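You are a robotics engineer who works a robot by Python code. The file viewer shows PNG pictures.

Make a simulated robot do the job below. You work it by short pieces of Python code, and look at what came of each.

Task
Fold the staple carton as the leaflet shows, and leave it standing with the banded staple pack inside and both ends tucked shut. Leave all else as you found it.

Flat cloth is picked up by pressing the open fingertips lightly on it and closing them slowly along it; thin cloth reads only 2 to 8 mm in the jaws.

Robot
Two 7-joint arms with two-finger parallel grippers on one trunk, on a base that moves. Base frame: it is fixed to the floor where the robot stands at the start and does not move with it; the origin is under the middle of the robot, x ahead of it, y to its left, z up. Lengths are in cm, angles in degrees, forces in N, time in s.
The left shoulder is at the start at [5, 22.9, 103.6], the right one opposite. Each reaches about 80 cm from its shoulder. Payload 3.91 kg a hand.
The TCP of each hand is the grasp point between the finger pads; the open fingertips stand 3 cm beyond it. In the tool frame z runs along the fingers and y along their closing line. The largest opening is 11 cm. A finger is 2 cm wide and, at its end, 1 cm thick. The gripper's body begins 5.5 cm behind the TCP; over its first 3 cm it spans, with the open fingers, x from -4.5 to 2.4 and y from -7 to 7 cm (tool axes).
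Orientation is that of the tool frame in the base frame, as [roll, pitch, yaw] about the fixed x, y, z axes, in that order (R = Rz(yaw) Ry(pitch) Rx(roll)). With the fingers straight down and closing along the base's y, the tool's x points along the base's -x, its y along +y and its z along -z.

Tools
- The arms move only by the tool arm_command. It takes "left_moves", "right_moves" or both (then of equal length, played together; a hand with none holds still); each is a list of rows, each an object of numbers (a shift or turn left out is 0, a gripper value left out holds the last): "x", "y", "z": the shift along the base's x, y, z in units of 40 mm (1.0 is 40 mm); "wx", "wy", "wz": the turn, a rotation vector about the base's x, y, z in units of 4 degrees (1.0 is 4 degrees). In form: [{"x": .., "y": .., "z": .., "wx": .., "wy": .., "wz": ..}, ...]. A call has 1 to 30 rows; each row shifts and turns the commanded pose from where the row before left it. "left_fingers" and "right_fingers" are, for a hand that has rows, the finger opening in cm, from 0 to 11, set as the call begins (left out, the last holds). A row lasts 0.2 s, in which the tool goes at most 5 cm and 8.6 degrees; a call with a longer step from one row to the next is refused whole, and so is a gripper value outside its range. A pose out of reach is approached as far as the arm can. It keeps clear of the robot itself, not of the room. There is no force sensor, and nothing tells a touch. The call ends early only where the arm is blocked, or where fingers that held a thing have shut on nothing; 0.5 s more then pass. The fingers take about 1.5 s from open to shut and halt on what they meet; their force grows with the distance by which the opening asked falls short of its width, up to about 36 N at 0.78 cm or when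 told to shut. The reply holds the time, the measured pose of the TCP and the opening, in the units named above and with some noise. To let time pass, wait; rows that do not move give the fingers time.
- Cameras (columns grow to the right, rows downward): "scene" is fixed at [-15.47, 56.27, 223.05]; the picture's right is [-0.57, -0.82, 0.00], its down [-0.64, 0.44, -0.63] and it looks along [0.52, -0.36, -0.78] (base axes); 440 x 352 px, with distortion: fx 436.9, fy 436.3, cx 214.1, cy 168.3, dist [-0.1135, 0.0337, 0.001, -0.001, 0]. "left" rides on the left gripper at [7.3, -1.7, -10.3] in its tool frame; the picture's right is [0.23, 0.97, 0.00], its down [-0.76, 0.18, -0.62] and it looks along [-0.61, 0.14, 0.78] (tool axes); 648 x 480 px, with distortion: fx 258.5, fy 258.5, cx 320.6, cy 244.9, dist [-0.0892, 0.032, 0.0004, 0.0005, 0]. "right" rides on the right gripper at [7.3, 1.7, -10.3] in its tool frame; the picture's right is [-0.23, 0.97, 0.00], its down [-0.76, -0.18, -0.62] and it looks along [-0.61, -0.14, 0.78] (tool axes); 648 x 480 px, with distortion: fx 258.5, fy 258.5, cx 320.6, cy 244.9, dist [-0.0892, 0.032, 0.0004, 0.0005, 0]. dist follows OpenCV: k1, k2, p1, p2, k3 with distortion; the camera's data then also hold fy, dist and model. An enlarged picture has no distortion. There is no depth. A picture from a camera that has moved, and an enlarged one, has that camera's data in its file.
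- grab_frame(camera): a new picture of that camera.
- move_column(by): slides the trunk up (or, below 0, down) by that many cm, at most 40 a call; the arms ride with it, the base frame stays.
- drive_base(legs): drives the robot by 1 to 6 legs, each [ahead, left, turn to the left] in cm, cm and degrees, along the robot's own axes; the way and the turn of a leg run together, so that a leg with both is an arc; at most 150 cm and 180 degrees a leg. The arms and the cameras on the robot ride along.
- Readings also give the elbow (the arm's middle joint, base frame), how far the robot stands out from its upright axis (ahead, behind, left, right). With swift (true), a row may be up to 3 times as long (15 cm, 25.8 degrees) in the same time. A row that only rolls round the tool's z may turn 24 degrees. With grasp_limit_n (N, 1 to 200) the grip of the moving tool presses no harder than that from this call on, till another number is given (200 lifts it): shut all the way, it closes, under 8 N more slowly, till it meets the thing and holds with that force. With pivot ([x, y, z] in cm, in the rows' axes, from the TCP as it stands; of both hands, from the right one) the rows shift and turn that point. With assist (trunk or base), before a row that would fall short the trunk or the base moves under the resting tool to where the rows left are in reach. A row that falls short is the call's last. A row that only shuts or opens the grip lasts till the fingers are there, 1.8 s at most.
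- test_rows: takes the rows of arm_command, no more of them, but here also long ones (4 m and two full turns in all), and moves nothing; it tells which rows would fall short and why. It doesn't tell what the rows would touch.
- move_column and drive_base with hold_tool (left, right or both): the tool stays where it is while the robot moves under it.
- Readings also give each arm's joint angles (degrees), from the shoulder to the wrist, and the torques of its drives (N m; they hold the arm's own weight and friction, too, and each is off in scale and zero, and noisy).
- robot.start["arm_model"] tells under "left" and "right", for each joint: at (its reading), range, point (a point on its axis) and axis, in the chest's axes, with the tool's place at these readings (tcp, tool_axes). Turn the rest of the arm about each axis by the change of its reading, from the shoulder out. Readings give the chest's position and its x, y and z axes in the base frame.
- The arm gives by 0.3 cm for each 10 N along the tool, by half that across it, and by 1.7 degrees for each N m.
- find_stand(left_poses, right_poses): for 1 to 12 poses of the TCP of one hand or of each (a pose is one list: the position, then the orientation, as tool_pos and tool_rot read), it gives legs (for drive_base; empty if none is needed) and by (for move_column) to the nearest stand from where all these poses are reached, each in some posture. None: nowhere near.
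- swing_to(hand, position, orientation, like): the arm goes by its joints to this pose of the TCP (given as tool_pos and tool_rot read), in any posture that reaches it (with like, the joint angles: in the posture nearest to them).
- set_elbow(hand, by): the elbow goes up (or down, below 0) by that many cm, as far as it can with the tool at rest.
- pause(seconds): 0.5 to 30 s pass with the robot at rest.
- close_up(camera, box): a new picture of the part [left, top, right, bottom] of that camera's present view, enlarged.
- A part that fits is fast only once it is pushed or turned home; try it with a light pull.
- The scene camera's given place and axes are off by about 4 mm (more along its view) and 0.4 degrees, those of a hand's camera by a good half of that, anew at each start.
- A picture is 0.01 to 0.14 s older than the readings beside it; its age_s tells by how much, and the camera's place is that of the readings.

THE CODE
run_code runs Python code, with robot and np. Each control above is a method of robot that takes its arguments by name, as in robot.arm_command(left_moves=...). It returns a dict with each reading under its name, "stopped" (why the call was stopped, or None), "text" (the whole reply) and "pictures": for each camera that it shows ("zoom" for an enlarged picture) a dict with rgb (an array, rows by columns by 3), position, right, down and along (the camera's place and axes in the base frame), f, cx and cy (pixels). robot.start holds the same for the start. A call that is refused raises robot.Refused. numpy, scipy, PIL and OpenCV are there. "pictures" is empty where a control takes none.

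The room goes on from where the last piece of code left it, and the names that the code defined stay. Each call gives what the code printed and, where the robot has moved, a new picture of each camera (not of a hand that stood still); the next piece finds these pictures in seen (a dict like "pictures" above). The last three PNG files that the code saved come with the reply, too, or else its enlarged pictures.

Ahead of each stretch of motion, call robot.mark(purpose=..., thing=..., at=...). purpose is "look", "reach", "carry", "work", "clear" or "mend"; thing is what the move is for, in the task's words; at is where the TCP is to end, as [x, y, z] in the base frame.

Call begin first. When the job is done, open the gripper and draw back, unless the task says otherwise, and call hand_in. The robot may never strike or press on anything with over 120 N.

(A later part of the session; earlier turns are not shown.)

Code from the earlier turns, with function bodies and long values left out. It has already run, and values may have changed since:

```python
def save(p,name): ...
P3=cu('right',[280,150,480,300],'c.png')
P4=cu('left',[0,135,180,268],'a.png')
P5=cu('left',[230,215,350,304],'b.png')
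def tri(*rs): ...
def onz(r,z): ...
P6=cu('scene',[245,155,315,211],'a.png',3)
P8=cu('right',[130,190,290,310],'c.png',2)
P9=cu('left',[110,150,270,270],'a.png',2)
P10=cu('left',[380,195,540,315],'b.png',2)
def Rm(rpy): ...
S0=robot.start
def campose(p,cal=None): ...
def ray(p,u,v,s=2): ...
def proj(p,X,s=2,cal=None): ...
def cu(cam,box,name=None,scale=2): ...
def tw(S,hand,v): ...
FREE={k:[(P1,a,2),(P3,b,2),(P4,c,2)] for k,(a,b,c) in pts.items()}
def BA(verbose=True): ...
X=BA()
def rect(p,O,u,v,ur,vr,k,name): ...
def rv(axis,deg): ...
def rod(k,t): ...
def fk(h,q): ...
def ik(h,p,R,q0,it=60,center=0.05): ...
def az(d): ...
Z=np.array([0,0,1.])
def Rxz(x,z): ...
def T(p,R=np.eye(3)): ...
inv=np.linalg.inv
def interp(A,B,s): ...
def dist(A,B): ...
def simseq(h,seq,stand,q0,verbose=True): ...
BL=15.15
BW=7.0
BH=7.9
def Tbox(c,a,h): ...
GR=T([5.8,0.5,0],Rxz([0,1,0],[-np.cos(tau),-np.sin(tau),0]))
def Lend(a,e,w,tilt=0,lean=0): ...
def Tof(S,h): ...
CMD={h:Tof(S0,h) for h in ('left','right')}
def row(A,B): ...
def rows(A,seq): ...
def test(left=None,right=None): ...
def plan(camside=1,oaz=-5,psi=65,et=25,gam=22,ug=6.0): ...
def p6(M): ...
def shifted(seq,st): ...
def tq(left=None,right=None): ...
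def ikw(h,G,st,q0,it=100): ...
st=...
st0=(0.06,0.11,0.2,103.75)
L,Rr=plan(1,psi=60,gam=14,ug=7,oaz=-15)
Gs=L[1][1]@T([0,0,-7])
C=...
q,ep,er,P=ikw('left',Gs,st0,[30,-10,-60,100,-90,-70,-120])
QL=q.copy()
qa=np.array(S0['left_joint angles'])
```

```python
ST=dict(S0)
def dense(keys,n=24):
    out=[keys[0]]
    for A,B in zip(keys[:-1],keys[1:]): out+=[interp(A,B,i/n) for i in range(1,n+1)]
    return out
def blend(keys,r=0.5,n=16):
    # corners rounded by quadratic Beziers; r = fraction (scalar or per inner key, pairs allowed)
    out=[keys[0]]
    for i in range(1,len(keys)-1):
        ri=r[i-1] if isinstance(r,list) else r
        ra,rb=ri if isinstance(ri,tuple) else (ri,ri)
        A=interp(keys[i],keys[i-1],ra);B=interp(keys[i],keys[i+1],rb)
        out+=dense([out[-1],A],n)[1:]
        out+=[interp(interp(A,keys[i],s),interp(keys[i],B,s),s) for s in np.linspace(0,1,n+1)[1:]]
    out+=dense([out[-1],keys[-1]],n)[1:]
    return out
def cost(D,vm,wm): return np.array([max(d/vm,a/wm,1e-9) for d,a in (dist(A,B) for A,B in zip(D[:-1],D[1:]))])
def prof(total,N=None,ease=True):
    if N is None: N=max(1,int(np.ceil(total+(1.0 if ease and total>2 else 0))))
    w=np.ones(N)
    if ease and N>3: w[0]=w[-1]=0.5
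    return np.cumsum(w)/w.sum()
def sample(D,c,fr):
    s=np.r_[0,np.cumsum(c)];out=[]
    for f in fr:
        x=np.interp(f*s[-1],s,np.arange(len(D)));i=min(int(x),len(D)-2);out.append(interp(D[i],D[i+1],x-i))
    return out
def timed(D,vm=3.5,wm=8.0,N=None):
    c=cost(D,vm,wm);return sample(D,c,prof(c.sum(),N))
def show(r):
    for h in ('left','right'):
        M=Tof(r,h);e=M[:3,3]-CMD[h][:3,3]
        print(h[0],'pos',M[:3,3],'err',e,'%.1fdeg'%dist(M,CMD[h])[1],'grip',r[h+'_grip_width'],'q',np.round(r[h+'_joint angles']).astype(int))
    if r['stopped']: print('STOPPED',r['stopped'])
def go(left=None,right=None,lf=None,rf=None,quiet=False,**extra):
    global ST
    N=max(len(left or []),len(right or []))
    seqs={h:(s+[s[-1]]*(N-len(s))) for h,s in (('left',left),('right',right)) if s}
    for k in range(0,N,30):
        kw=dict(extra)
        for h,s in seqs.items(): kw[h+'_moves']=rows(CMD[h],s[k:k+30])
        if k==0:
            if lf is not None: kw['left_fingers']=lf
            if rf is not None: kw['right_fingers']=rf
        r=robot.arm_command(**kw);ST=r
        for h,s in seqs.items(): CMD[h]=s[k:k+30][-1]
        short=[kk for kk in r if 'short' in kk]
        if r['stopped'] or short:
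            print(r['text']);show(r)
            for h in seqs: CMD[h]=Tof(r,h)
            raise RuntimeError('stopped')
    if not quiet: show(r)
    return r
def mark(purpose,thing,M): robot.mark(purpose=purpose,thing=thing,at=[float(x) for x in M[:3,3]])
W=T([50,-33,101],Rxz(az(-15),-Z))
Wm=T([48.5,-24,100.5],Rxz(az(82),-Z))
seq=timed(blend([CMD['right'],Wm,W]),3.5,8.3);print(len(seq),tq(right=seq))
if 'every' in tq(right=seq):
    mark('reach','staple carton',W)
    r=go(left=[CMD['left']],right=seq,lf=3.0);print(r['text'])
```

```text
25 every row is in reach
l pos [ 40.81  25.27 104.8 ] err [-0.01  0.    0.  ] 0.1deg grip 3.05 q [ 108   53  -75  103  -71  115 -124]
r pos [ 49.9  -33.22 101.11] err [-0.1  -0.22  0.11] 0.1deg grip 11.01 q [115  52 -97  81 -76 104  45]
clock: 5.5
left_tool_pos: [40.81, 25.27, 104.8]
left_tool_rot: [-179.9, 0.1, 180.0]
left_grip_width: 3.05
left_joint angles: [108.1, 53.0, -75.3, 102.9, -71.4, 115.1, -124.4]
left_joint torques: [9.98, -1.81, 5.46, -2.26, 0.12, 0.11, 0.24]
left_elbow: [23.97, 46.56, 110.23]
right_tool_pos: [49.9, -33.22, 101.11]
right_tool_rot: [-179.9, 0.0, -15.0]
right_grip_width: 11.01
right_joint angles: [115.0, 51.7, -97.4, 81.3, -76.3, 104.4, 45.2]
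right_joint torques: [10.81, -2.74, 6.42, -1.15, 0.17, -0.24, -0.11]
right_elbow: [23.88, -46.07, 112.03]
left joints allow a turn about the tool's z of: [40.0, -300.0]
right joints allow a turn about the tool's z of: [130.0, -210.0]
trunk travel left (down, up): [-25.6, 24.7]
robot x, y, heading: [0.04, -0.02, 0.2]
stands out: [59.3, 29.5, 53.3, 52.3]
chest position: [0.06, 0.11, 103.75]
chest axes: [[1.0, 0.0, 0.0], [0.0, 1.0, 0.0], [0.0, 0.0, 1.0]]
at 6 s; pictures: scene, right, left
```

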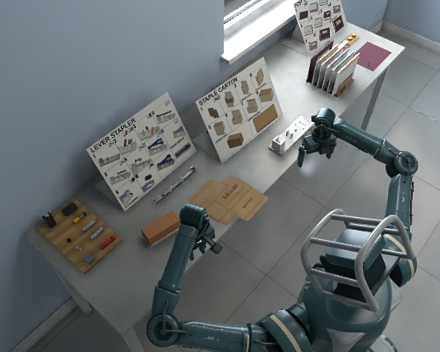

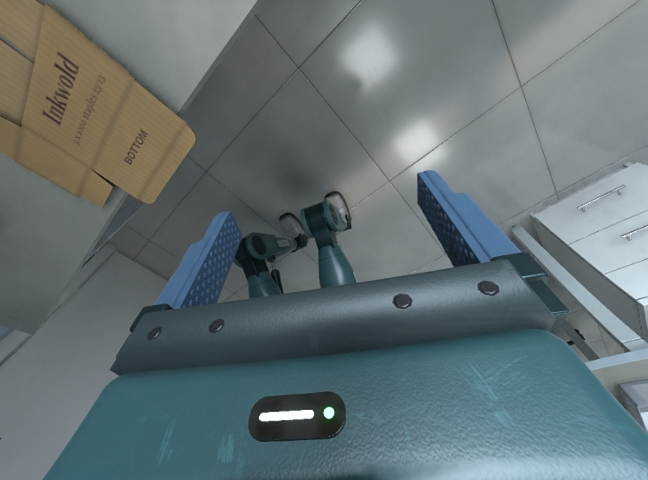

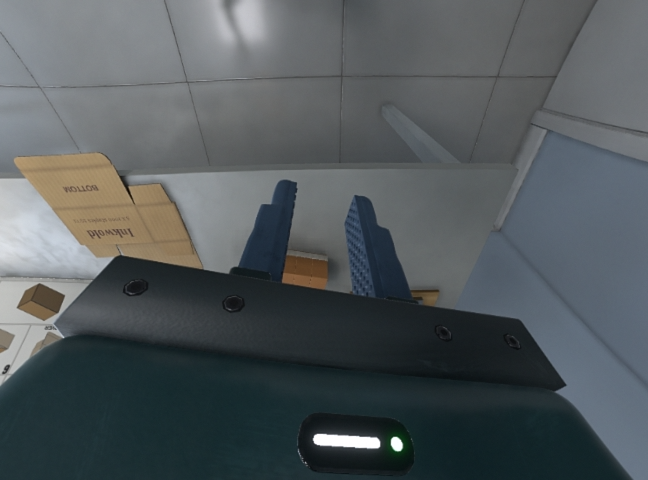

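```python
S1=ST
P11=cu('right',[0,0,280,210],'a.png',2)
P12=cu('left',[210,165,420,320],'b.png',2)
P13=cu('scene',[280,110,350,166],'c.png',3)
for ys in (-1,1):
    for dx in (1,-1): print(ys,dx,proj(P13,tw(S1,'right',[dx,5.5*ys,3]),3),proj(P12,tw(S1,'left',[dx,1.52*ys,3]),2))
for k in ('hingeL','tuckL','hingeR','topR','dust1','dust2','tuckR'): print(k,proj(P11,X[k]))
```

```text
-1 1 [375.9  991.28] [549.55 114.47]
-1 -1 [ 421.19 1063.48] [513.26 305.5 ]
1 1 [860.59 850.43] [881.47 185.54]
1 -1 [908.79 920.6 ] [819.88 365.62]
hingeL [410.64 757.57]
tuckL [642.74 900.36]
hingeR [608.55 345.47]
topR [223.47  27.63]
dust1 [521.26 842.59]
dust2 [473.23 933.07]
tuckR [860.24 564.84]
at 6 s; pictures: a.png, b.png, c.png
```

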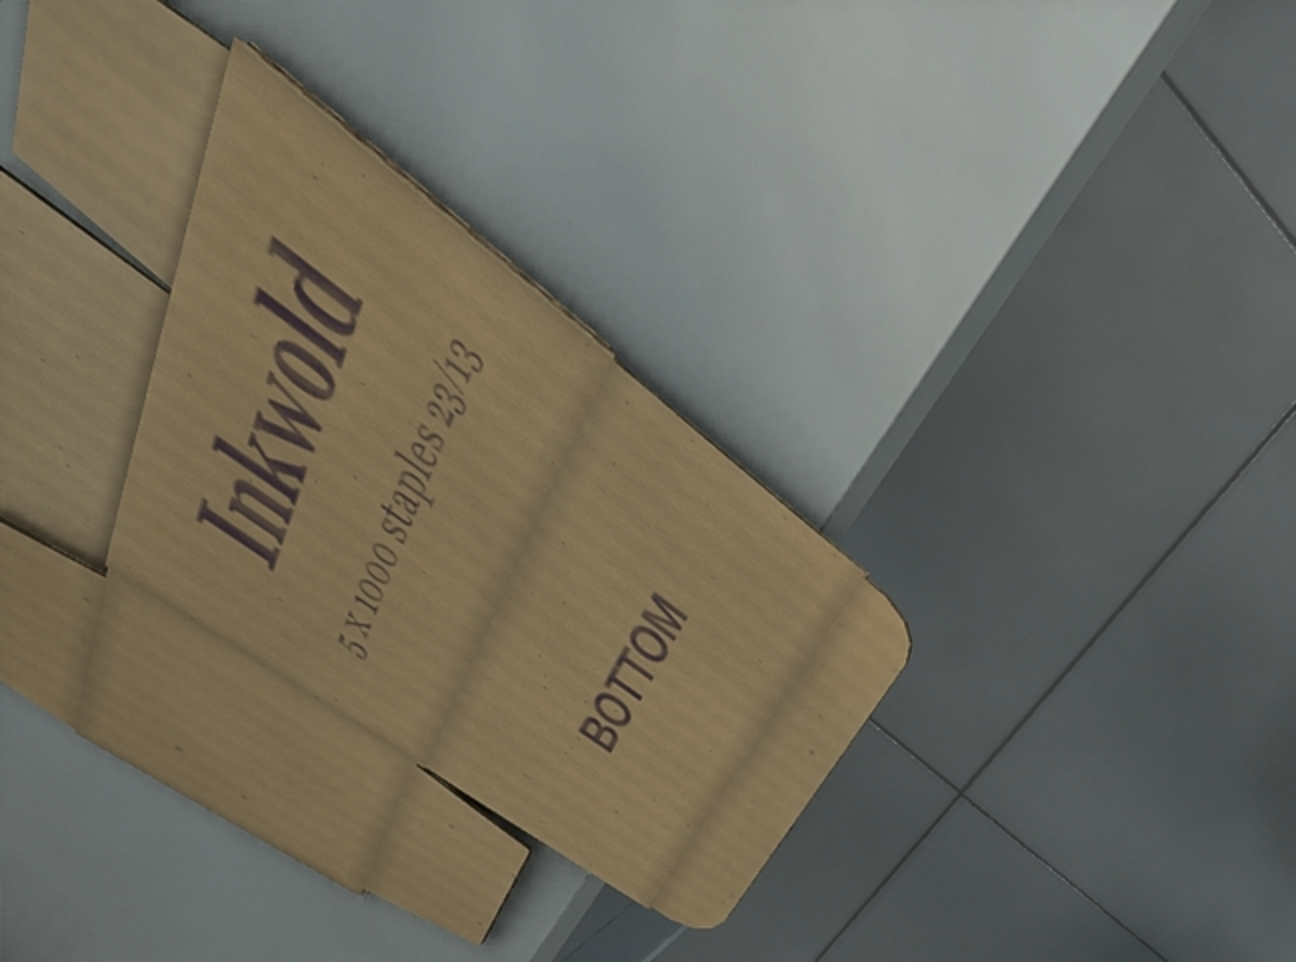

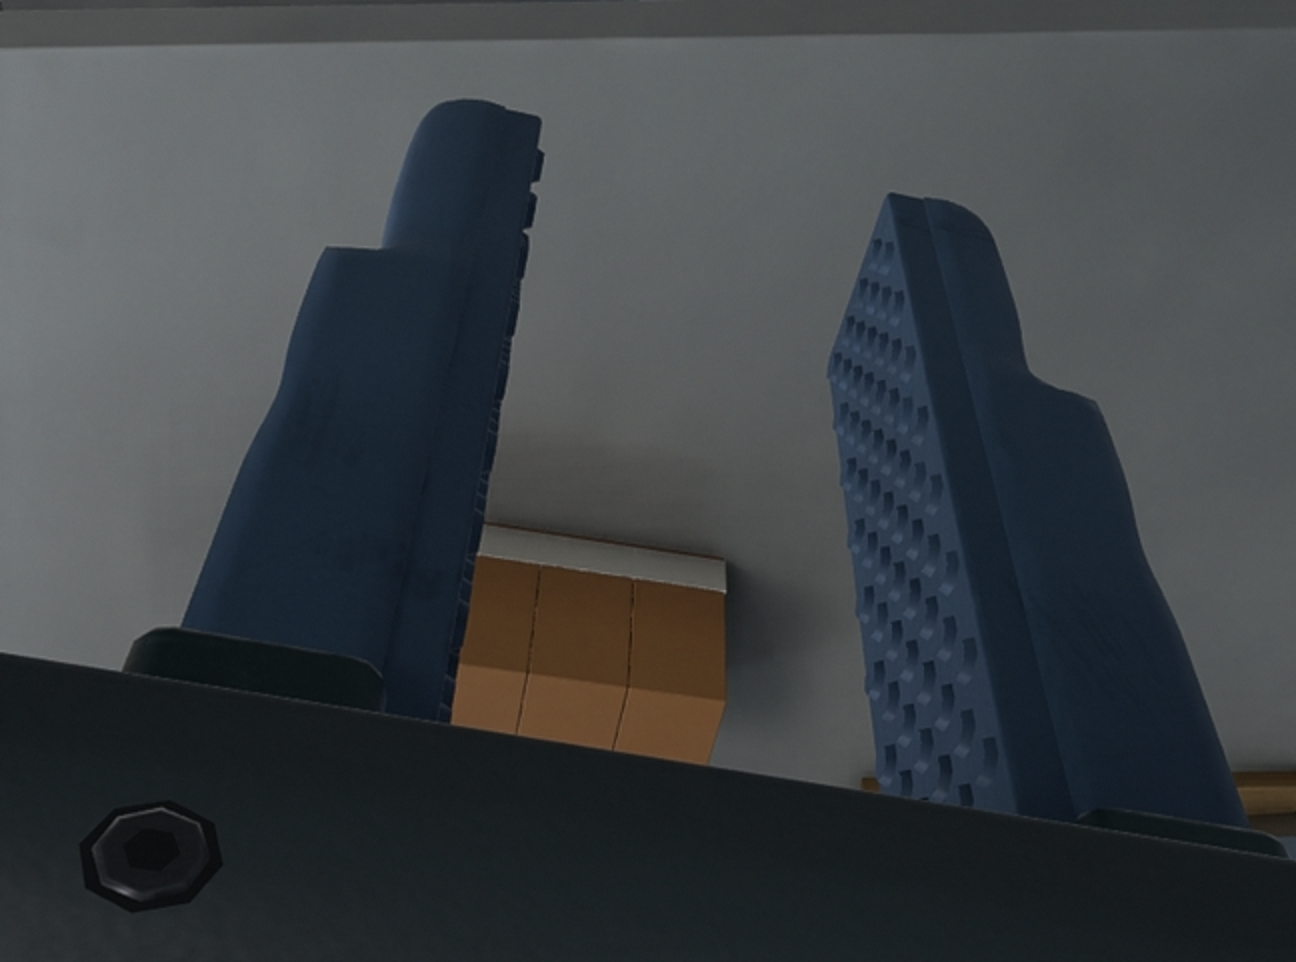

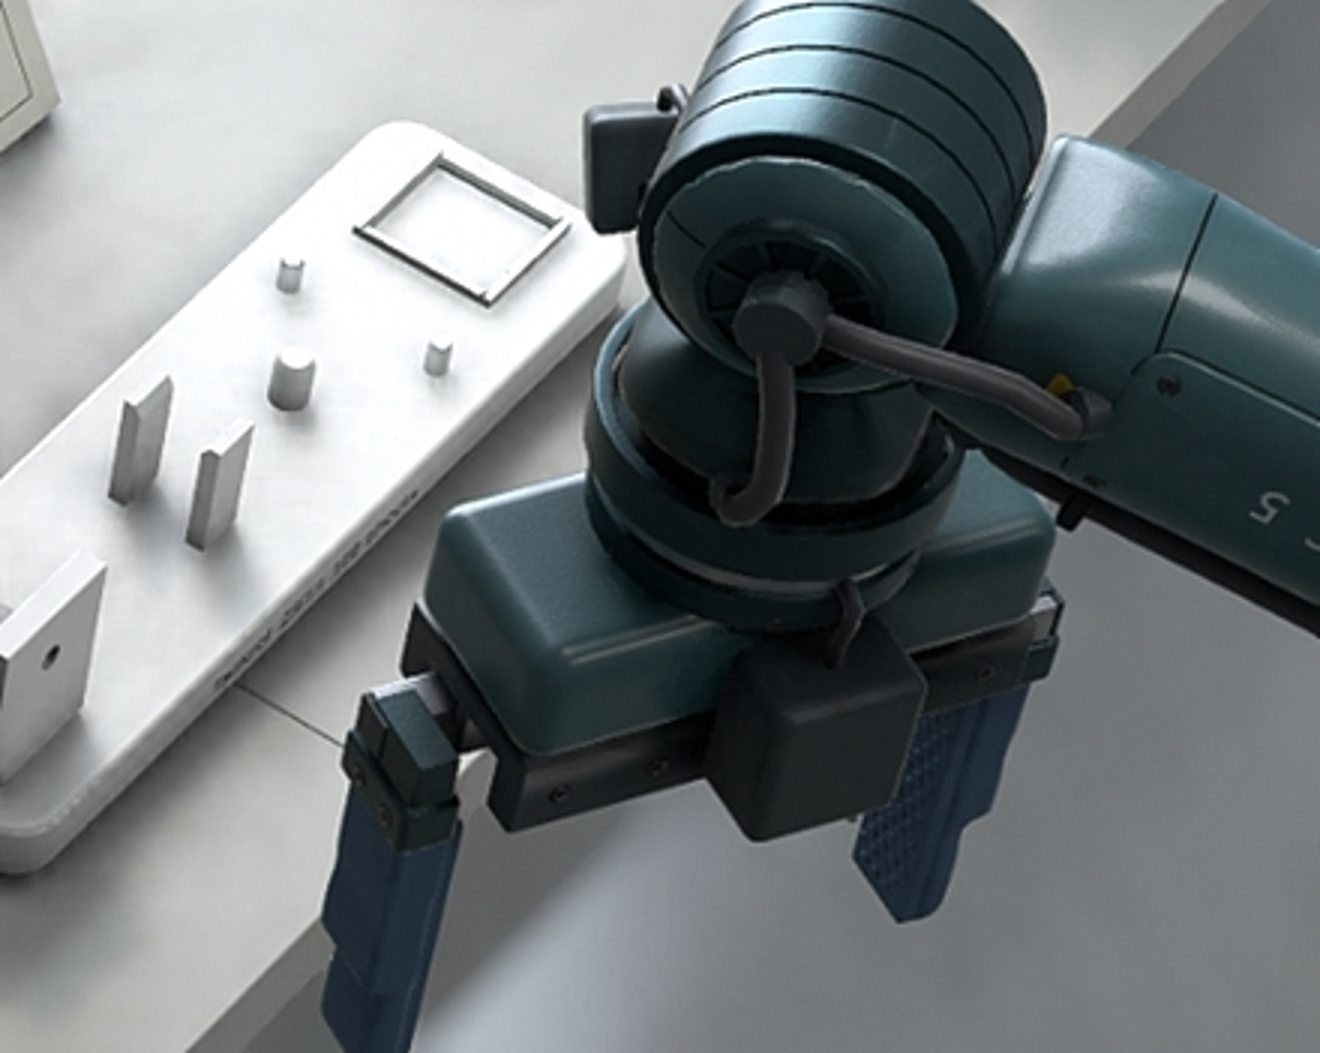

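```python
e=5.58
KNOWN=[(P8,(828,175),2,tw(S0,'right',[1,-e,3]),5),(P8,(930,372),2,tw(S0,'right',[-1,-e,3]),5),
(P3,(870,155),2,tw(S0,'right',[1,e,3]),5),(P3,(868,353),2,tw(S0,'right',[-1,e,3]),5),
(P9,(929,162),2,tw(S0,'left',[1,-e,3]),5),(P9,(930,411),2,tw(S0,'left',[-1,-e,3]),5),
(P10,(303,127),2,tw(S0,'left',[1,e,3]),5),(P10,(196,329),2,tw(S0,'left',[-1,e,3]),5),
(P6,(387,974),3,tw(S0,'right',[1,e,3]),6),
(P13,(852,857),3,tw(S1,'right',[1,e,3]),5),(P13,(898,923),3,tw(S1,'right',[-1,e,3]),5),
(P12,(542,117),2,tw(S1,'left',[1,-1.6,3]),4),(P12,(889,191),2,tw(S1,'left',[1,1.6,3]),4),(P12,(829,365),2,tw(S1,'left',[-1,1.6,3]),4)]
for k,uv in {'hingeL':(416,765),'tuckL':(649,907),'hingeR':(614,358),'topR':(234,38),'dust1':(528,850),'dust2':(482,943),'tuckR':(866,577),'topL':(106,574),'tdR3':(170,291)}.items(): FREE[k].append((P11,uv,2))
FREE['topL']=FREE['topL'][1:]
X=BA()
zl=(X['tuckL'][2]+X['tuckR'][2])/2
uu=X['tuckR']-X['tuckL']+X['hingeR']-X['hingeL'];uu[2]=0;u=uu/np.linalg.norm(uu);v=np.cross(Z,u);O=X['hingeL'].copy();O[2]=zl-0.07
L,Rr=plan(1,psi=60,gam=14,ug=7,oaz=-15)
Gs=L[1][1]@T([0,0,-8]);Gs[2,3]+=2.5
q,ep,er,P=ikw('left',Gs,st0,QL);print(q)
mark('reach','staple carton',Gs)
r=robot.swing_to(hand='left',position=p6(Gs)[:3],orientation=p6(Gs)[3:],like=[float(x) for x in q]);ST=r
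CMD['left']=Gs;show(r);print(r['text'])
```

```text
{'scene': array([-0.23, -0.05, -0.6 , -0.06, -0.34,  0.28]), 'left': array([-0.1 ,  0.05,  0.21,  0.07, -0.07,  0.04]), 'right': array([-0.  , -0.1 , -0.26, -0.12, -0.14, -0.27])} cost 11.164153387328774 134
hingeL [60.5  -1.9  78.71] [0.07 0.05 0.1 ]
tuckL [53.88 -3.89 78.6 ] [0.06 0.05 0.1 ]
hingeR [ 64.52 -16.62  78.65] [0.06 0.05 0.11]
topR [ 72.18 -14.41  78.67] [0.08 0.06 0.11]
dust1 [57.1  -2.26 78.67] [0.06 0.05 0.1 ]
dust2 [55.7   2.74 78.37] [0.07 0.05 0.1 ]
topL [67.9   0.54 78.62] [0.1  0.11 0.14]
tdR3 [70.63 -7.87 78.27] [0.08 0.07 0.12]
tuckR [ 57.95 -18.34  78.66] [0.05 0.05 0.11]
pk0 [64.25 31.78 78.1 ] [0.23 0.09 0.34]
pk1 [64.23 31.74 84.28] [0.21 0.09 0.27]
pk2 [64.46 29.   84.09] [0.22 0.08 0.29]
pk3 [64.54 26.18 84.11] [0.23 0.08 0.3 ]
pk4 [64.62 23.4  84.11] [0.24 0.08 0.32]
pk5 [64.84 20.58 83.98] [0.26 0.09 0.34]
[  71.82  -10.68 -117.53   88.94  -11.18 -107.62 -155.61]
l pos [ 45.72 -10.55  80.96] err [-0.11 -0.08 -0.1 ] 0.4deg grip 3.05 q [  72  -10 -117   90  -11 -108 -156]
r pos [ 49.91 -33.18 101.11] err [-0.09 -0.18  0.11] 0.4deg grip 11.01 q [115  52 -97  81 -76 104  45]
clock: 10.9
left_tool_pos: [45.72, -10.55, 80.96]
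left_tool_rot: [-90.0, -0.4, -88.5]
left_grip_width: 3.05
left_joint angles: [72.0, -10.1, -117.3, 89.7, -11.3, -107.9, -155.5]
left_joint torques: [10.06, -1.97, 5.2, 0.12, -0.76, -0.34, 0.29]
left_elbow: [33.35, 15.69, 92.96]
right_tool_pos: [49.91, -33.18, 101.11]
right_tool_rot: [-179.7, 0.0, -14.8]
right_grip_width: 11.01
right_joint angles: [115.0, 51.6, -97.3, 81.2, -76.3, 104.4, 45.0]
right_joint torques: [11.46, -2.56, 6.42, -1.15, 0.24, -0.23, -0.03]
right_elbow: [23.88, -46.07, 112.03]
trunk travel left (down, up): [-25.6, 24.7]
robot x, y, heading: [0.04, -0.02, 0.2]
stands out: [59.3, 29.5, 29.5, 52.3]
chest position: [0.0, -0.04, 103.38]
chest axes: [[1.0, 0.0, 0.0], [0.0, 1.0, 0.0], [0.0, 0.0, 1.0]]
at 11 s; pictures: scene, left
```

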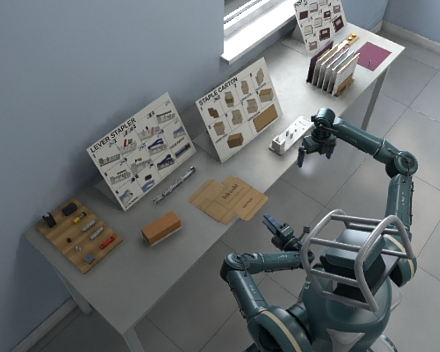

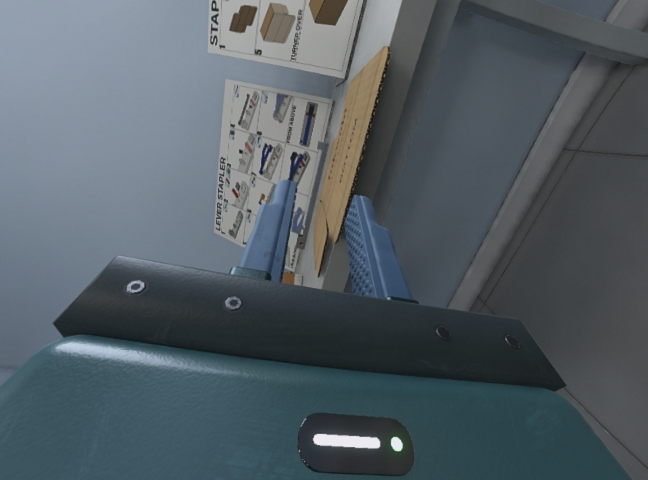

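```python
S2=ST
P14=cu('left',[320,30,440,120],'a.png',2)
P15=cu('left',[270,185,400,282],'b.png',2)
P16=cu('scene',[125,195,200,255],'c.png',3)
print(proj(P14,X['tuckR']),proj(P14,X['hingeR']),proj(P14,X['topR']),proj(P15,X['tuckL']),proj(P15,X['dust2']))
```

```text
[663.49 159.73] [465.23 379.24] [327.62 542.85] [611.18 527.41] [475.43 878.45]
at 11 s; pictures: a.png, b.png, c.png
```

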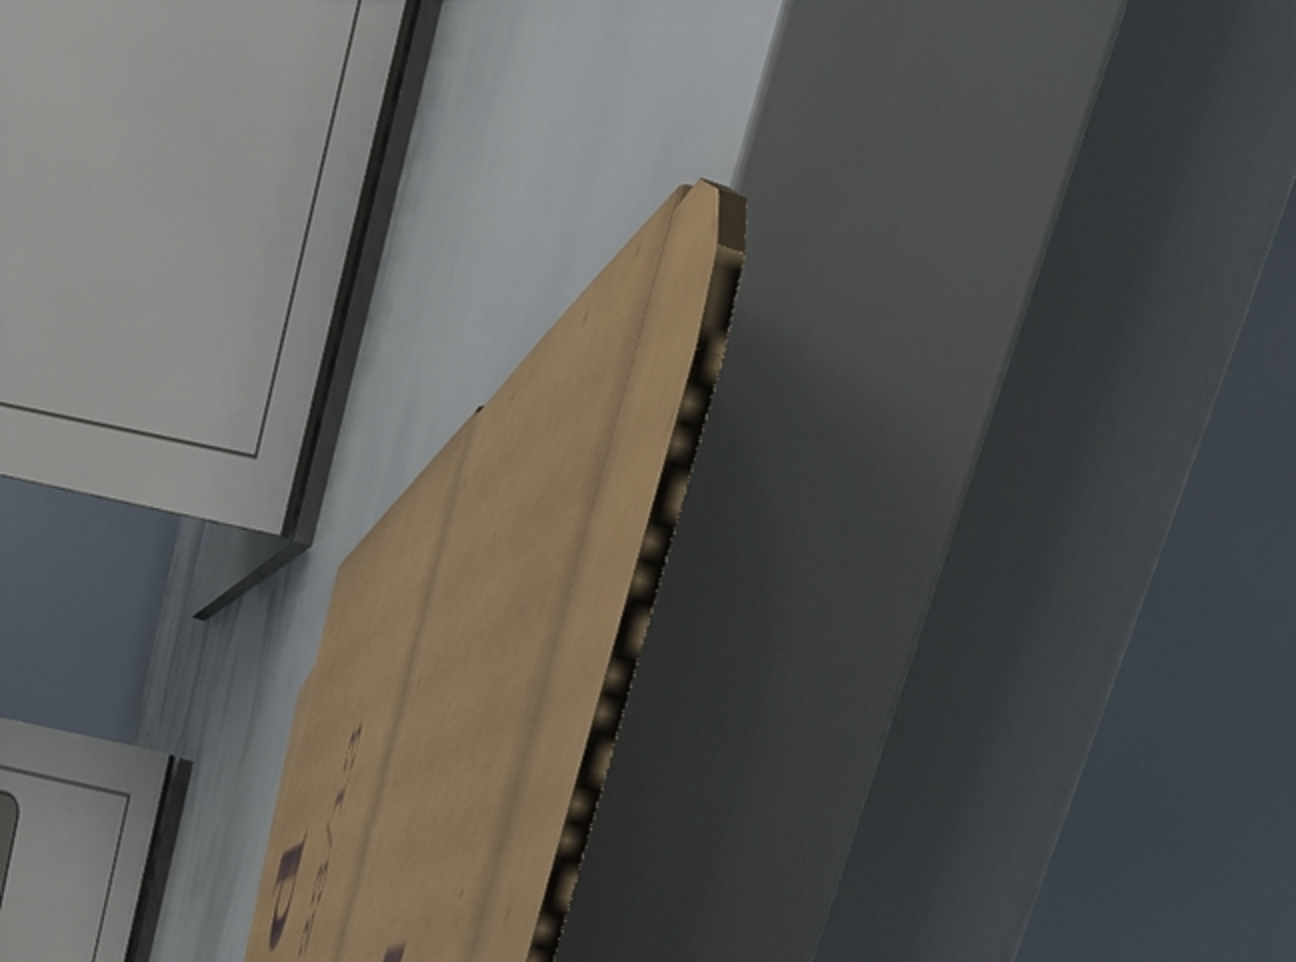

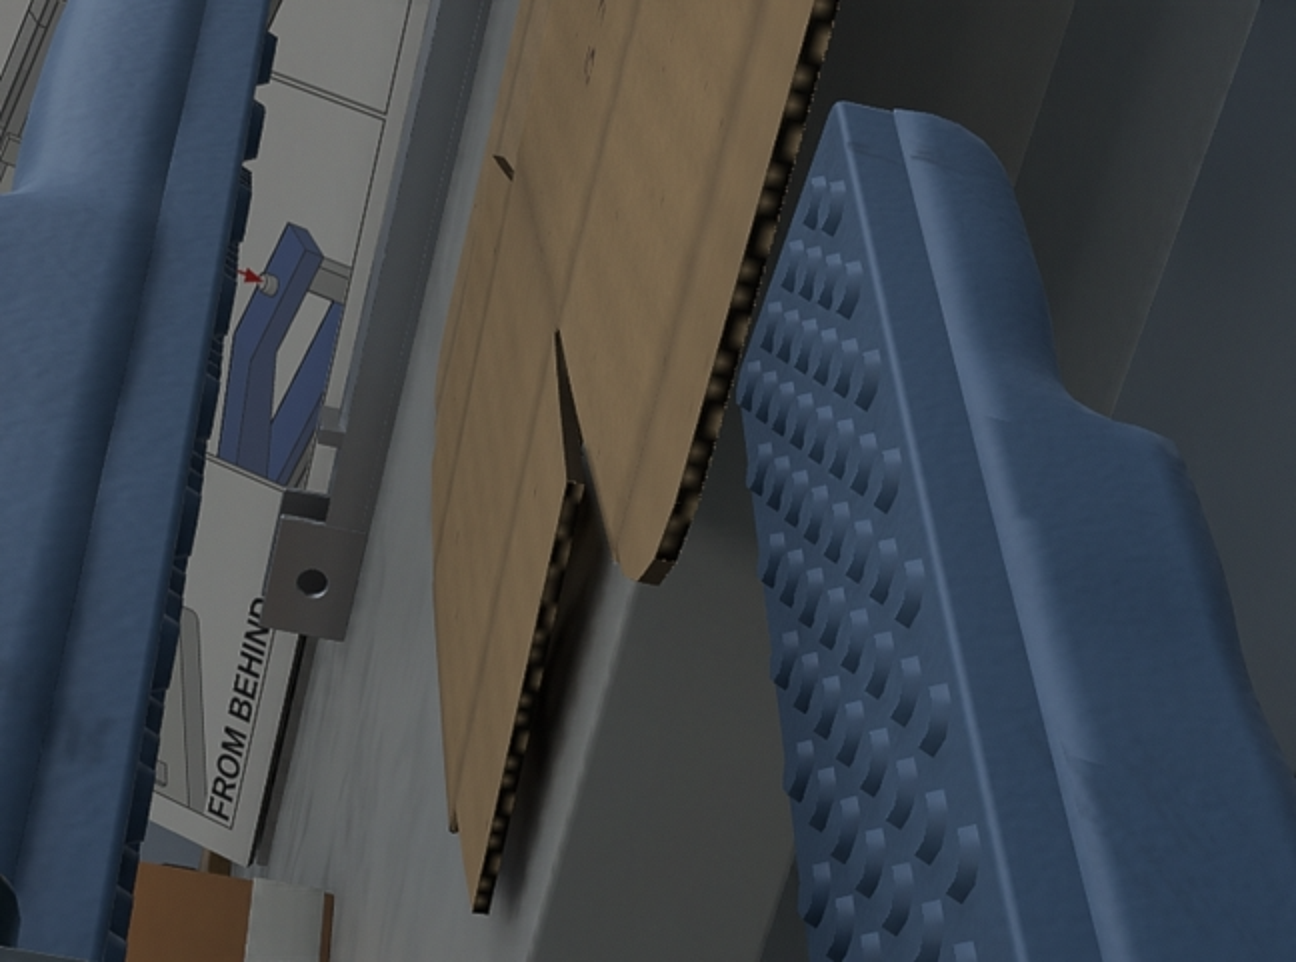

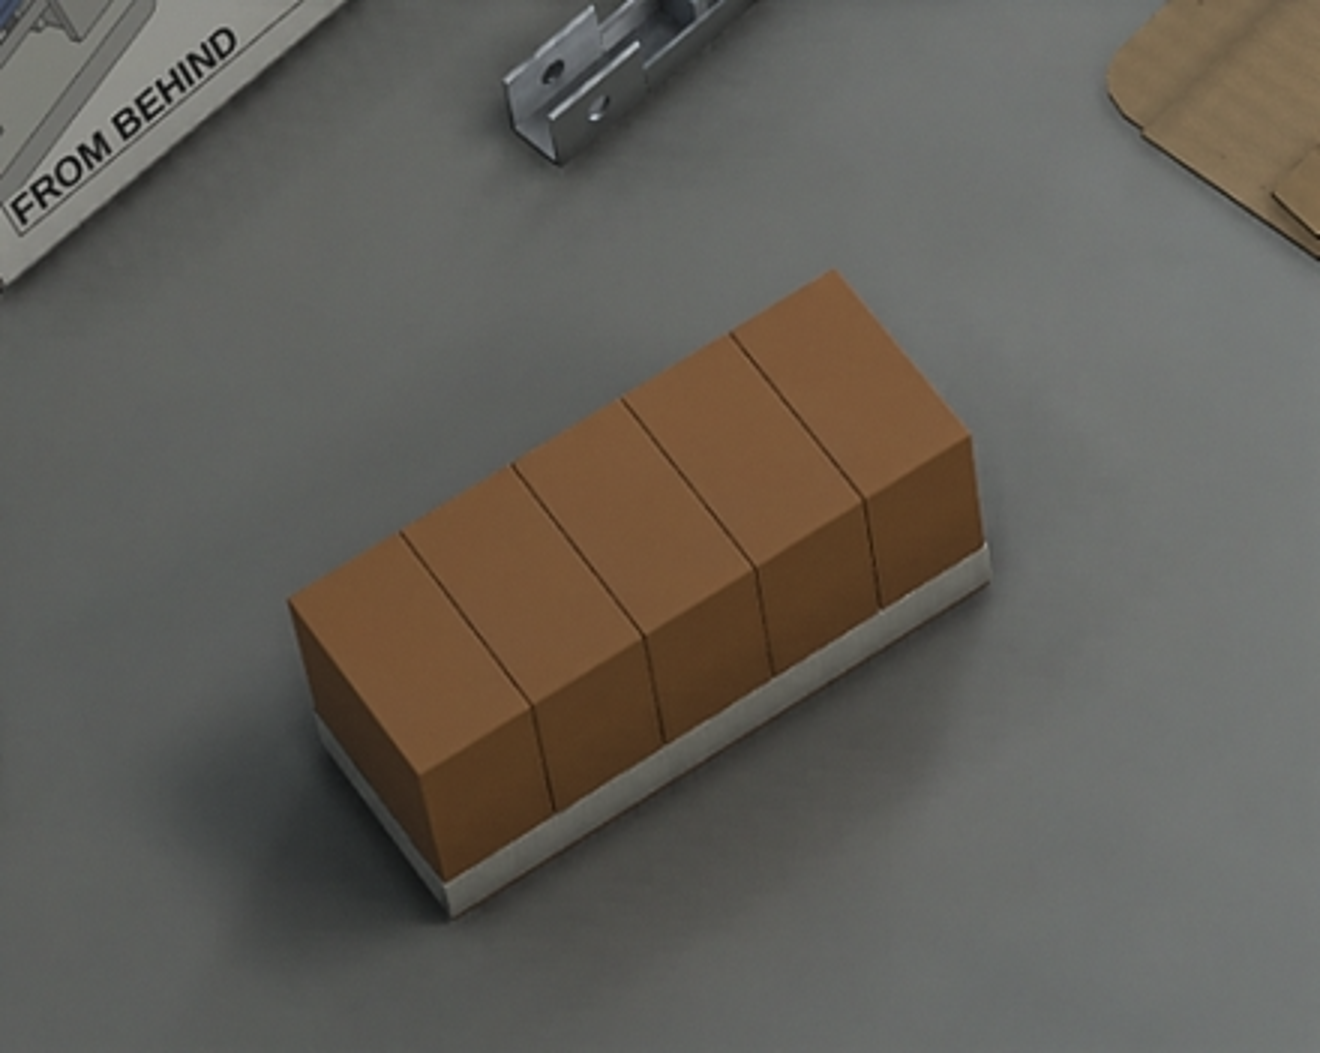

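```python
for i in range(3):
    r=robot.grab_frame(camera='left');p=r['pictures']['left'];print(p['position'],np.round(p['along'],4).tolist(),list(r.keys()) if i==0 else '')
print(P14['position'],np.round(P14['along'],4).tolist(),P15['position'],np.round(P15['along'],4).tolist())
for p,S in ((P4,S0),(P12,S1),(P14,S2)):
    M=inv(Tof(S,'left'))@T(p['position'],np.stack([p['right'],p['down'],p['along']],1));print(M[:3,3],np.round(M[:3,2],4).tolist())
for k,(p,uv) in {'tuckR':(P14,(679,184)),'hingeR':(P14,(478,406)),'topR':(P14,(339,569)),'tuckL':(P15,(611,551)),'dust2':(P15,(473,910)),'dust1':(P15,(568,481)),'hingeL':(P15,(557,329))}.items(): FREE[k].append((p,uv,2))
FREE['pkR0']=[(P16,(989,584),3),(P5,(243,313),2),(P15,(334,895),2)]
FREE['pkR1']=[(P16,(971,434),3),(P5,(158,561),2),(P15,(134,874),2)]
X=BA()
print('thick',np.hypot(27,7)/2/P14['f']*(X['tuckR']-2*v-P14['position'])@P14['along'],16/2/P15['f']*(X['dust2']-P15['position'])@P15['along'])
```

```text
[ 35.67 -17.82  82.65] [0.7661, 0.6264, -0.1438] ['stopped', 'text', 'taken', 'pictures']
[ 35.67 -17.82  82.65] [0.7661, 0.6264, -0.1438] 
[ 35.67 -17.82  82.65] [0.7661, 0.6264, -0.1438] 
[ 35.67 -17.82  82.65] [0.7661, 0.6264, -0.1438] [ 35.67 -17.82  82.65] [0.7661, 0.6264, -0.1438]
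[  7.29  -1.65 -10.07] [-0.6073, 0.1406, 0.7819]
[  7.28  -1.65 -10.07] [-0.607, 0.1409, 0.7821]
[  7.02  -1.64 -10.24] [-0.6071, 0.1396, 0.7822]
{'scene': array([-0.03, -0.99, -2.07, -0.25, -0.49,  1.23]), 'left': array([-0.26, -0.16,  0.06, -0.7 ,  0.44,  0.4 ]), 'right': array([-0.01,  0.  , -0.56,  0.06,  0.03, -0.28])} cost 486.3541469467052 160
hingeL [60.67 -1.54 78.43] [0.05 0.04 0.05]
tuckL [53.97 -3.55 78.42] [0.04 0.04 0.05]
hingeR [ 64.79 -16.41  78.29] [0.05 0.03 0.05]
topR [ 72.57 -14.16  78.31] [0.06 0.04 0.06]
dust1 [57.23 -1.91 78.42] [0.04 0.04 0.05]
dust2 [55.76  3.16 78.23] [0.04 0.04 0.05]
topL [68.13  0.86 78.4 ] [0.08 0.1  0.12]
tdR3 [70.9  -7.69 78.14] [0.07 0.06 0.09]
tuckR [ 58.15 -18.21  78.33] [0.05 0.03 0.04]
pk0 [65.54 32.25 77.47] [0.21 0.07 0.3 ]
pk1 [65.5  32.14 83.76] [0.19 0.07 0.23]
pk2 [65.76 29.34 83.45] [0.2  0.07 0.25]
pk3 [65.88 26.45 83.36] [0.21 0.07 0.27]
pk4 [65.98 23.58 83.26] [0.22 0.07 0.29]
pk5 [66.22 20.68 83.05] [0.23 0.08 0.31]
pkR0 [66.57 17.74 76.8 ] [0.08 0.06 0.09]
pkR1 [67.4  17.34 81.36] [0.08 0.06 0.08]
thick 0.17822871824648223 0.18404406341107005
at 11 s; pictures: none, as the robot has not moved
```

```python
FREE['pkR0']=[(P16,(989,584),3),(P5,(243,313),2)]
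FREE['pkR1']=[(P16,(971,434),3),(P5,(158,561),2)]
X=BA()
for p,S in ((P3,S0),(P11,S1)):
    M=inv(Tof(S,'right'))@T(p['position'],np.stack([p['right'],p['down'],p['along']],1));print(M[:3,3],np.round(M[:3,:3],4).tolist())
p=robot.grab_frame(camera='right')['pictures']['right']
M=inv(Tof(S2,'right'))@T(p['position'],np.stack([p['right'],p['down'],p['along']],1));print(M[:3,3],np.round(M[:3,:3],4).tolist())
```

```text
{'scene': array([-0.11, -0.14, -0.85, -0.13, -0.41,  0.14]), 'left': array([-0.14,  0.13,  0.28,  0.46,  0.09, -0.1 ]), 'right': array([-0.04, -0.07, -0.24,  0.03,  0.02, -0.41])} cost 23.44353915783619 156
hingeL [60.45 -1.8  78.54] [0.05 0.04 0.05]
tuckL [53.8  -3.82 78.53] [0.04 0.04 0.04]
hingeR [ 64.54 -16.55  78.51] [0.05 0.03 0.05]
topR [ 72.22 -14.31  78.51] [0.06 0.04 0.06]
dust1 [57.04 -2.18 78.52] [0.04 0.04 0.05]
dust2 [55.58  2.84 78.3 ] [0.04 0.05 0.05]
topL [67.85  0.66 78.5 ] [0.08 0.1  0.12]
tdR3 [70.62 -7.76 78.16] [0.07 0.06 0.09]
tuckR [ 57.95 -18.29  78.54] [0.05 0.03 0.04]
pk0 [64.27 31.88 77.68] [0.23 0.07 0.32]
pk1 [64.24 31.84 83.93] [0.2  0.07 0.25]
pk2 [64.48 29.1  83.73] [0.22 0.07 0.27]
pk3 [64.57 26.27 83.75] [0.23 0.07 0.29]
pk4 [64.66 23.47 83.76] [0.24 0.07 0.31]
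pk5 [64.89 20.64 83.63] [0.25 0.08 0.33]
pkR0 [64.78 17.93 77.65] [0.3  0.11 0.46]
pkR1 [64.78 17.91 83.86] [0.24 0.09 0.32]
[  7.41   1.63 -10.37] [[-0.2266, -0.7629, -0.6056], [0.974, -0.1788, -0.1392], [-0.0021, -0.6214, 0.7836]]
[  7.27   1.54 -10.39] [[-0.2235, -0.7625, -0.6072], [0.9747, -0.1731, -0.1412], [0.0026, -0.6234, 0.7819]]
[  7.26   1.4  -10.26] [[-0.2249, -0.7623, -0.6069], [0.9744, -0.177, -0.1387], [-0.0017, -0.6227, 0.7825]]
at 11 s; pictures: none, as the robot has not moved
```

```python
ZT=78.0
uu=X['tuckR']-X['tuckL']+X['hingeR']-X['hingeL'];uu[2]=0;u=uu/np.linalg.norm(uu);v=np.cross(Z,u);O=X['hingeL'].copy();O[2]=78.44
for p,a in [(P4,(0,320)),(P4,(1295,302)),(P3,(0,567)),(P3,(1295,15)),(P11,(822,531)),(P11,(590,877))]:
    q=onz(ray(p,*a),ZT);print('edge',np.round([(q-O)@u,(q-O)@v],2))
L,Rr=plan(1,psi=60,gam=14,ug=7,oaz=-15)
CMD['left'][:3,3]=(CMD['left'][:3,3]+2*np.array(S2['left_tool_pos']))/3
G=L[1][1].copy();G[2,3]+=0.15
mid=G@T([0,0,-5]);
seq=timed(blend([CMD['left'],mid,G]),1.6);print(len(seq),tq(left=seq))
mark('reach','staple carton',G)
go(left=seq)
go(left=[G],lf=0,grasp_limit_n=25);
```

```text
edge [19.86 -5.51]
edge [-9.57 -4.67]
edge [19.18 -5.53]
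edge [-10.95  -4.64]
edge [15.12 -5.39]
edge [-0.58 -5.03]
7 every row is in reach
l pos [ 53.91 -10.26  78.66] err [ 0.1  -0.07  0.07] 0.3deg grip 3.05 q [  71  -10 -117   73  -11  -92 -152]
r pos [ 49.91 -33.18 101.1 ] err [-0.09 -0.18  0.1 ] 0.4deg grip 11.01 q [115  52 -97  81 -76 104  45]
l pos [ 53.92 -10.25  78.66] err [ 0.11 -0.06  0.07] 0.3deg grip 0.14 q [  71  -10 -117   73  -11  -92 -152]
r pos [ 49.91 -33.18 101.1 ] err [-0.09 -0.18  0.1 ] 0.4deg grip 11.01 q [115  52 -97  81 -76 104  45]
at 14 s; pictures: scene, left
```

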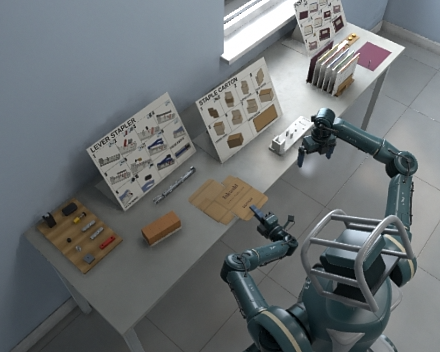

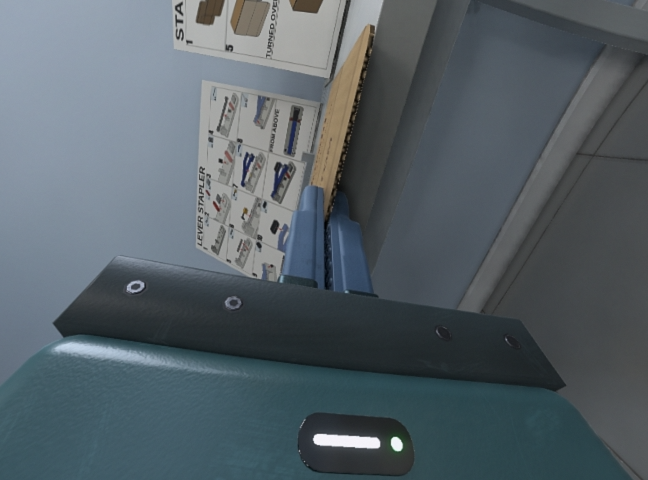

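```python
Bf=Tbox(O+BL/2*u+BH/2*v-BW/2*Z,u,v)
GL=inv(Bf)@L[1][1]
def B0f(c=(64,-7),oaz=-8): return Tbox(np.array([c[0],c[1],ZT+0.09+BL/2]),Z,az(oaz))
def press_pose(B0,th,lean=0,dz=0):
    # th: angle of left side panel from upright; lean: front panel leaning toward the back panel
    t=np.radians(th)
    piv=np.array([-BL/2,0,BW/2])
    return B0@T([BW*np.cos(t)+dz,0,-BW*(1-np.sin(t))])@T(piv,rv([0,1,0],lean))@T(-piv)@GL
for c,oaz in (((64,-7),-8),((65,-7),-20)):
    B0=B0f(c,oaz)
    pre=press_pose(B0,0,0,1.0)
    print(tq(left=[pre]))
    for st in [(10,-7,10,103.75),(12,-7,10,103.75),(12,-7,10,110),(13,-7,5,110)]:
        seq=[('p',pre),('p',press_pose(B0,90)),('o',press_pose(B0,90,25)),('p',press_pose(B0,90)),('off',press_pose(B0,90)@T([0,0,-4]))]+L[5:12]
        print(c,st,tq(left=[pre]+shifted(seq,st)))
        print('   ',tq(right=shifted([('pre',B0@GR@T([0,0,-6])),('g',B0@GR)]+Rr[3:],st)))
```

```text
every row is in reach
(64, -7) (10, -7, 10, 103.75) every row is in reach
    every row is in reach
(64, -7) (12, -7, 10, 103.75) every row is in reach
    every row is in reach
(64, -7) (12, -7, 10, 110) every row is in reach
    right hand would fall short: row 4 (row 4: the arm would meet the other arm; short by 4.6 cm and 53.0 degrees; the last pose is in reach with the trunk moved by -10.0 cm
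(64, -7) (13, -7, 5, 110) every row is in reach
    right hand would fall short: row 4 (row 4: the arm would meet the other arm; short by 11.0 cm and 125.0 degrees; the last pose is in reach with the trunk moved by -10.0 cm
every row is in reach
(65, -7) (10, -7, 10, 103.75) every row is in reach
    every row is in reach
(65, -7) (12, -7, 10, 103.75) every row is in reach
    every row is in reach
(65, -7) (12, -7, 10, 110) every row is in reach
    right hand would fall short: row 4 (row 4: the arm would meet the other arm; short by 4.7 cm and 53.0 degrees; the last pose is in reach with the trunk moved by -10.0 cm
(65, -7) (13, -7, 5, 110) every row is in reach
    right hand would fall short: row 4 (row 4: the arm would meet the other arm; short by 11.0 cm and 127.0 degrees; the last pose is in reach with the trunk moved by -10.0 cm
at 14 s; pictures: scene
```

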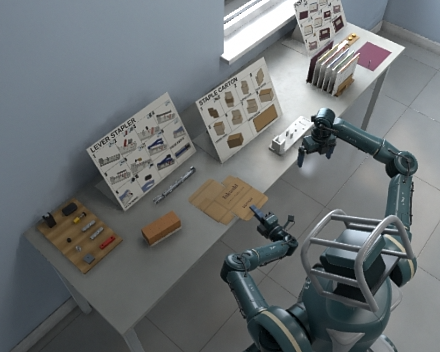

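```python
B0=B0f((64.3,-7),-10)
pre=press_pose(B0,12,-12,1.8)
A=CMD['left'];D=[]
corners=np.array([[-BL/2-BW,-BH/2-3.3,BW/2,1],[-BL/2-BW,BH/2+8.8,BW/2,1]])
for s in np.linspace(0,1,60):
    M=interp(A,pre,s**1.6)
    zc=(M@inv(GL)@corners.T)[2].min()
    want=78.55+(ZT+1.9-78.55)*s+2.5*np.sin(np.pi*s**0.7)
    M[2,3]+=(want-zc)*(1 if 0<s<1 else 0);D.append(M)
seq=timed(D,2.0,6.5);print(len(seq),tq(left=seq));print(np.array([m[:3,3] for m in seq]))
mark('carry','staple carton',pre)
go(left=seq)
cu('scene',[170,140,300,244],'a.png',2);cu('right',[0,0,400,300],'b.png',1.5);
```

```text
19 every row is in reach
[[ 53.8  -10.16  79.56]
 [ 53.74 -10.03  81.5 ]
 [ 53.66  -9.83  83.43]
 [ 53.55  -9.6   85.36]
 [ 53.44  -9.34  87.28]
 [ 53.31  -9.06  89.06]
 [ 53.19  -8.77  90.63]
 [ 53.06  -8.49  91.98]
 [ 52.94  -8.21  93.12]
 [ 52.81  -7.93  94.04]
 [ 52.69  -7.65  94.75]
 [ 52.56  -7.37  95.23]
 [ 52.44  -7.09  95.49]
 [ 52.31  -6.8   95.51]
 [ 52.19  -6.52  95.31]
 [ 52.06  -6.24  94.89]
 [ 51.94  -5.96  94.24]
 [ 51.81  -5.68  93.39]
 [ 51.75  -5.54  92.87]]
l pos [51.93 -5.47 92.88] err [0.18 0.07 0.01] 0.3deg grip 0.14 q [ 62  11 -90 102 -42 -84 -76]
r pos [ 49.91 -33.18 101.1 ] err [-0.09 -0.18  0.1 ] 0.4deg grip 11.01 q [115  52 -97  81 -76 104  45]
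at 18 s; pictures: scene, left, a.png, b.png
```

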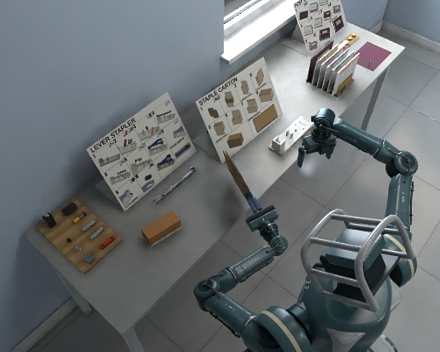

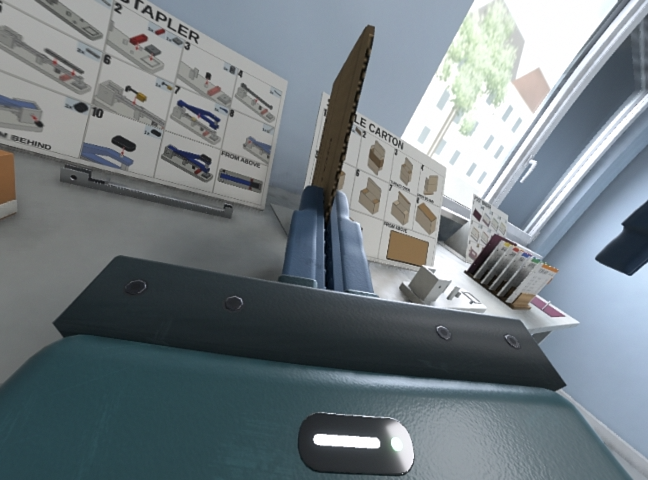

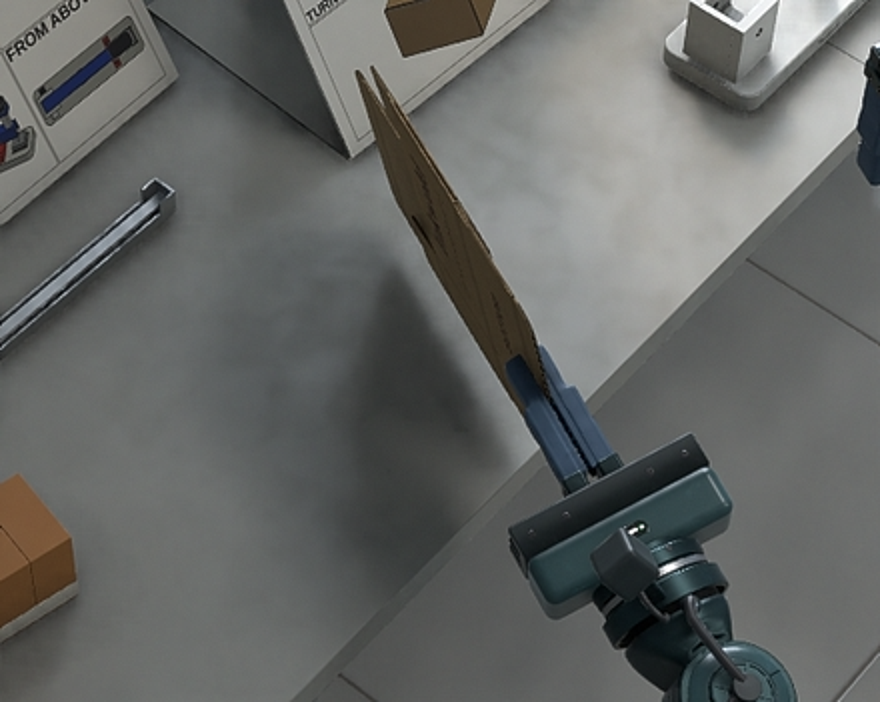

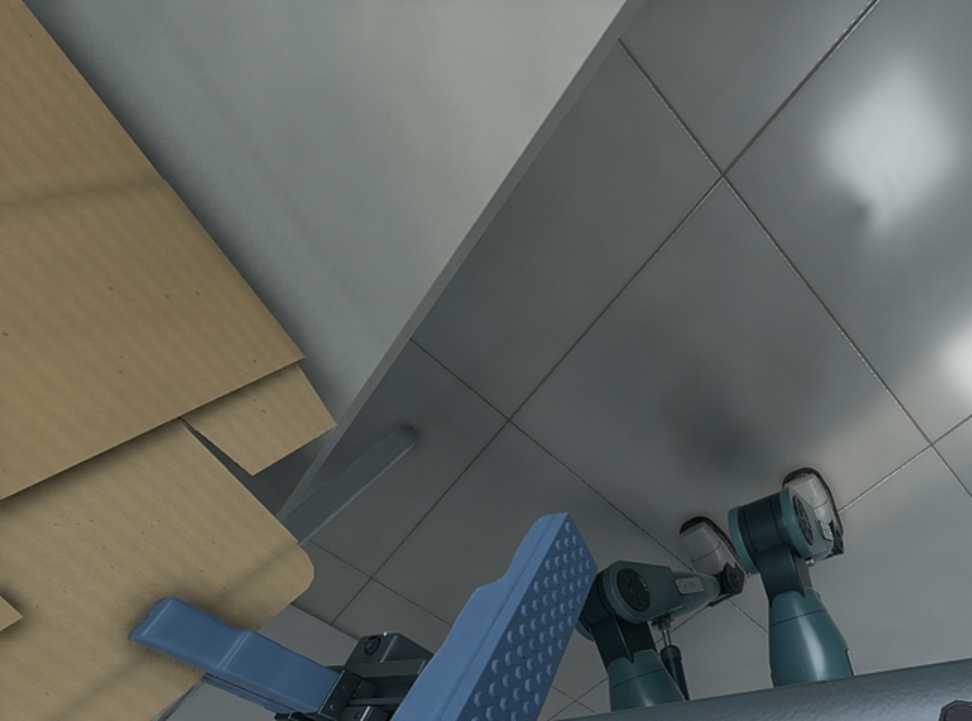

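```python
robot.mark(purpose='reach',thing='staple carton',at=[67,-31,101])
r=robot.drive_base(legs=[[11.5,-7.5,9]],hold_tool='left');ST=r;print(r['text']);show(r)
```

```text
clock: 21.7
left_tool_pos: [52.15, -5.31, 92.84]
left_tool_rot: [41.3, -71.6, 130.4]
left_grip_width: 0.14
left_joint angles: [58.2, 14.1, -98.3, 123.6, -48.5, -93.5, -82.9]
left_joint torques: [8.59, -2.31, 5.37, 2.12, -0.88, 0.17, 0.21]
left_elbow: [38.08, 26.51, 87.48]
right_tool_pos: [66.62, -31.22, 100.96]
right_tool_rot: [-179.8, 0.0, -5.5]
right_grip_width: 11.01
right_joint angles: [114.9, 51.7, -97.4, 81.3, -76.3, 104.3, 45.1]
right_joint torques: [11.42, -2.05, 6.41, -0.81, 0.21, -0.25, -0.05]
right_elbow: [43.16, -47.99, 112.09]
trunk travel left (down, up): [-25.6, 24.7]
robot x, y, heading: [11.96, -6.27, 9.3]
stands out: [59.3, 29.5, 34.7, 52.3]
chest position: [12.11, -6.52, 103.49]
chest axes: [[0.9872, 0.1597, 0.0003], [-0.1597, 0.9872, -0.0001], [-0.0003, 0.0001, 1.0]]
l pos [52.15 -5.31 92.84] err [ 0.4   0.23 -0.03] 0.2deg grip 0.14 q [ 58  14 -98 124 -48 -94 -83]
r pos [ 66.62 -31.22 100.96] err [16.62  1.78 -0.04] 9.5deg grip 11.01 q [115  52 -97  81 -76 104  45]
at 22 s; pictures: scene, right
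```

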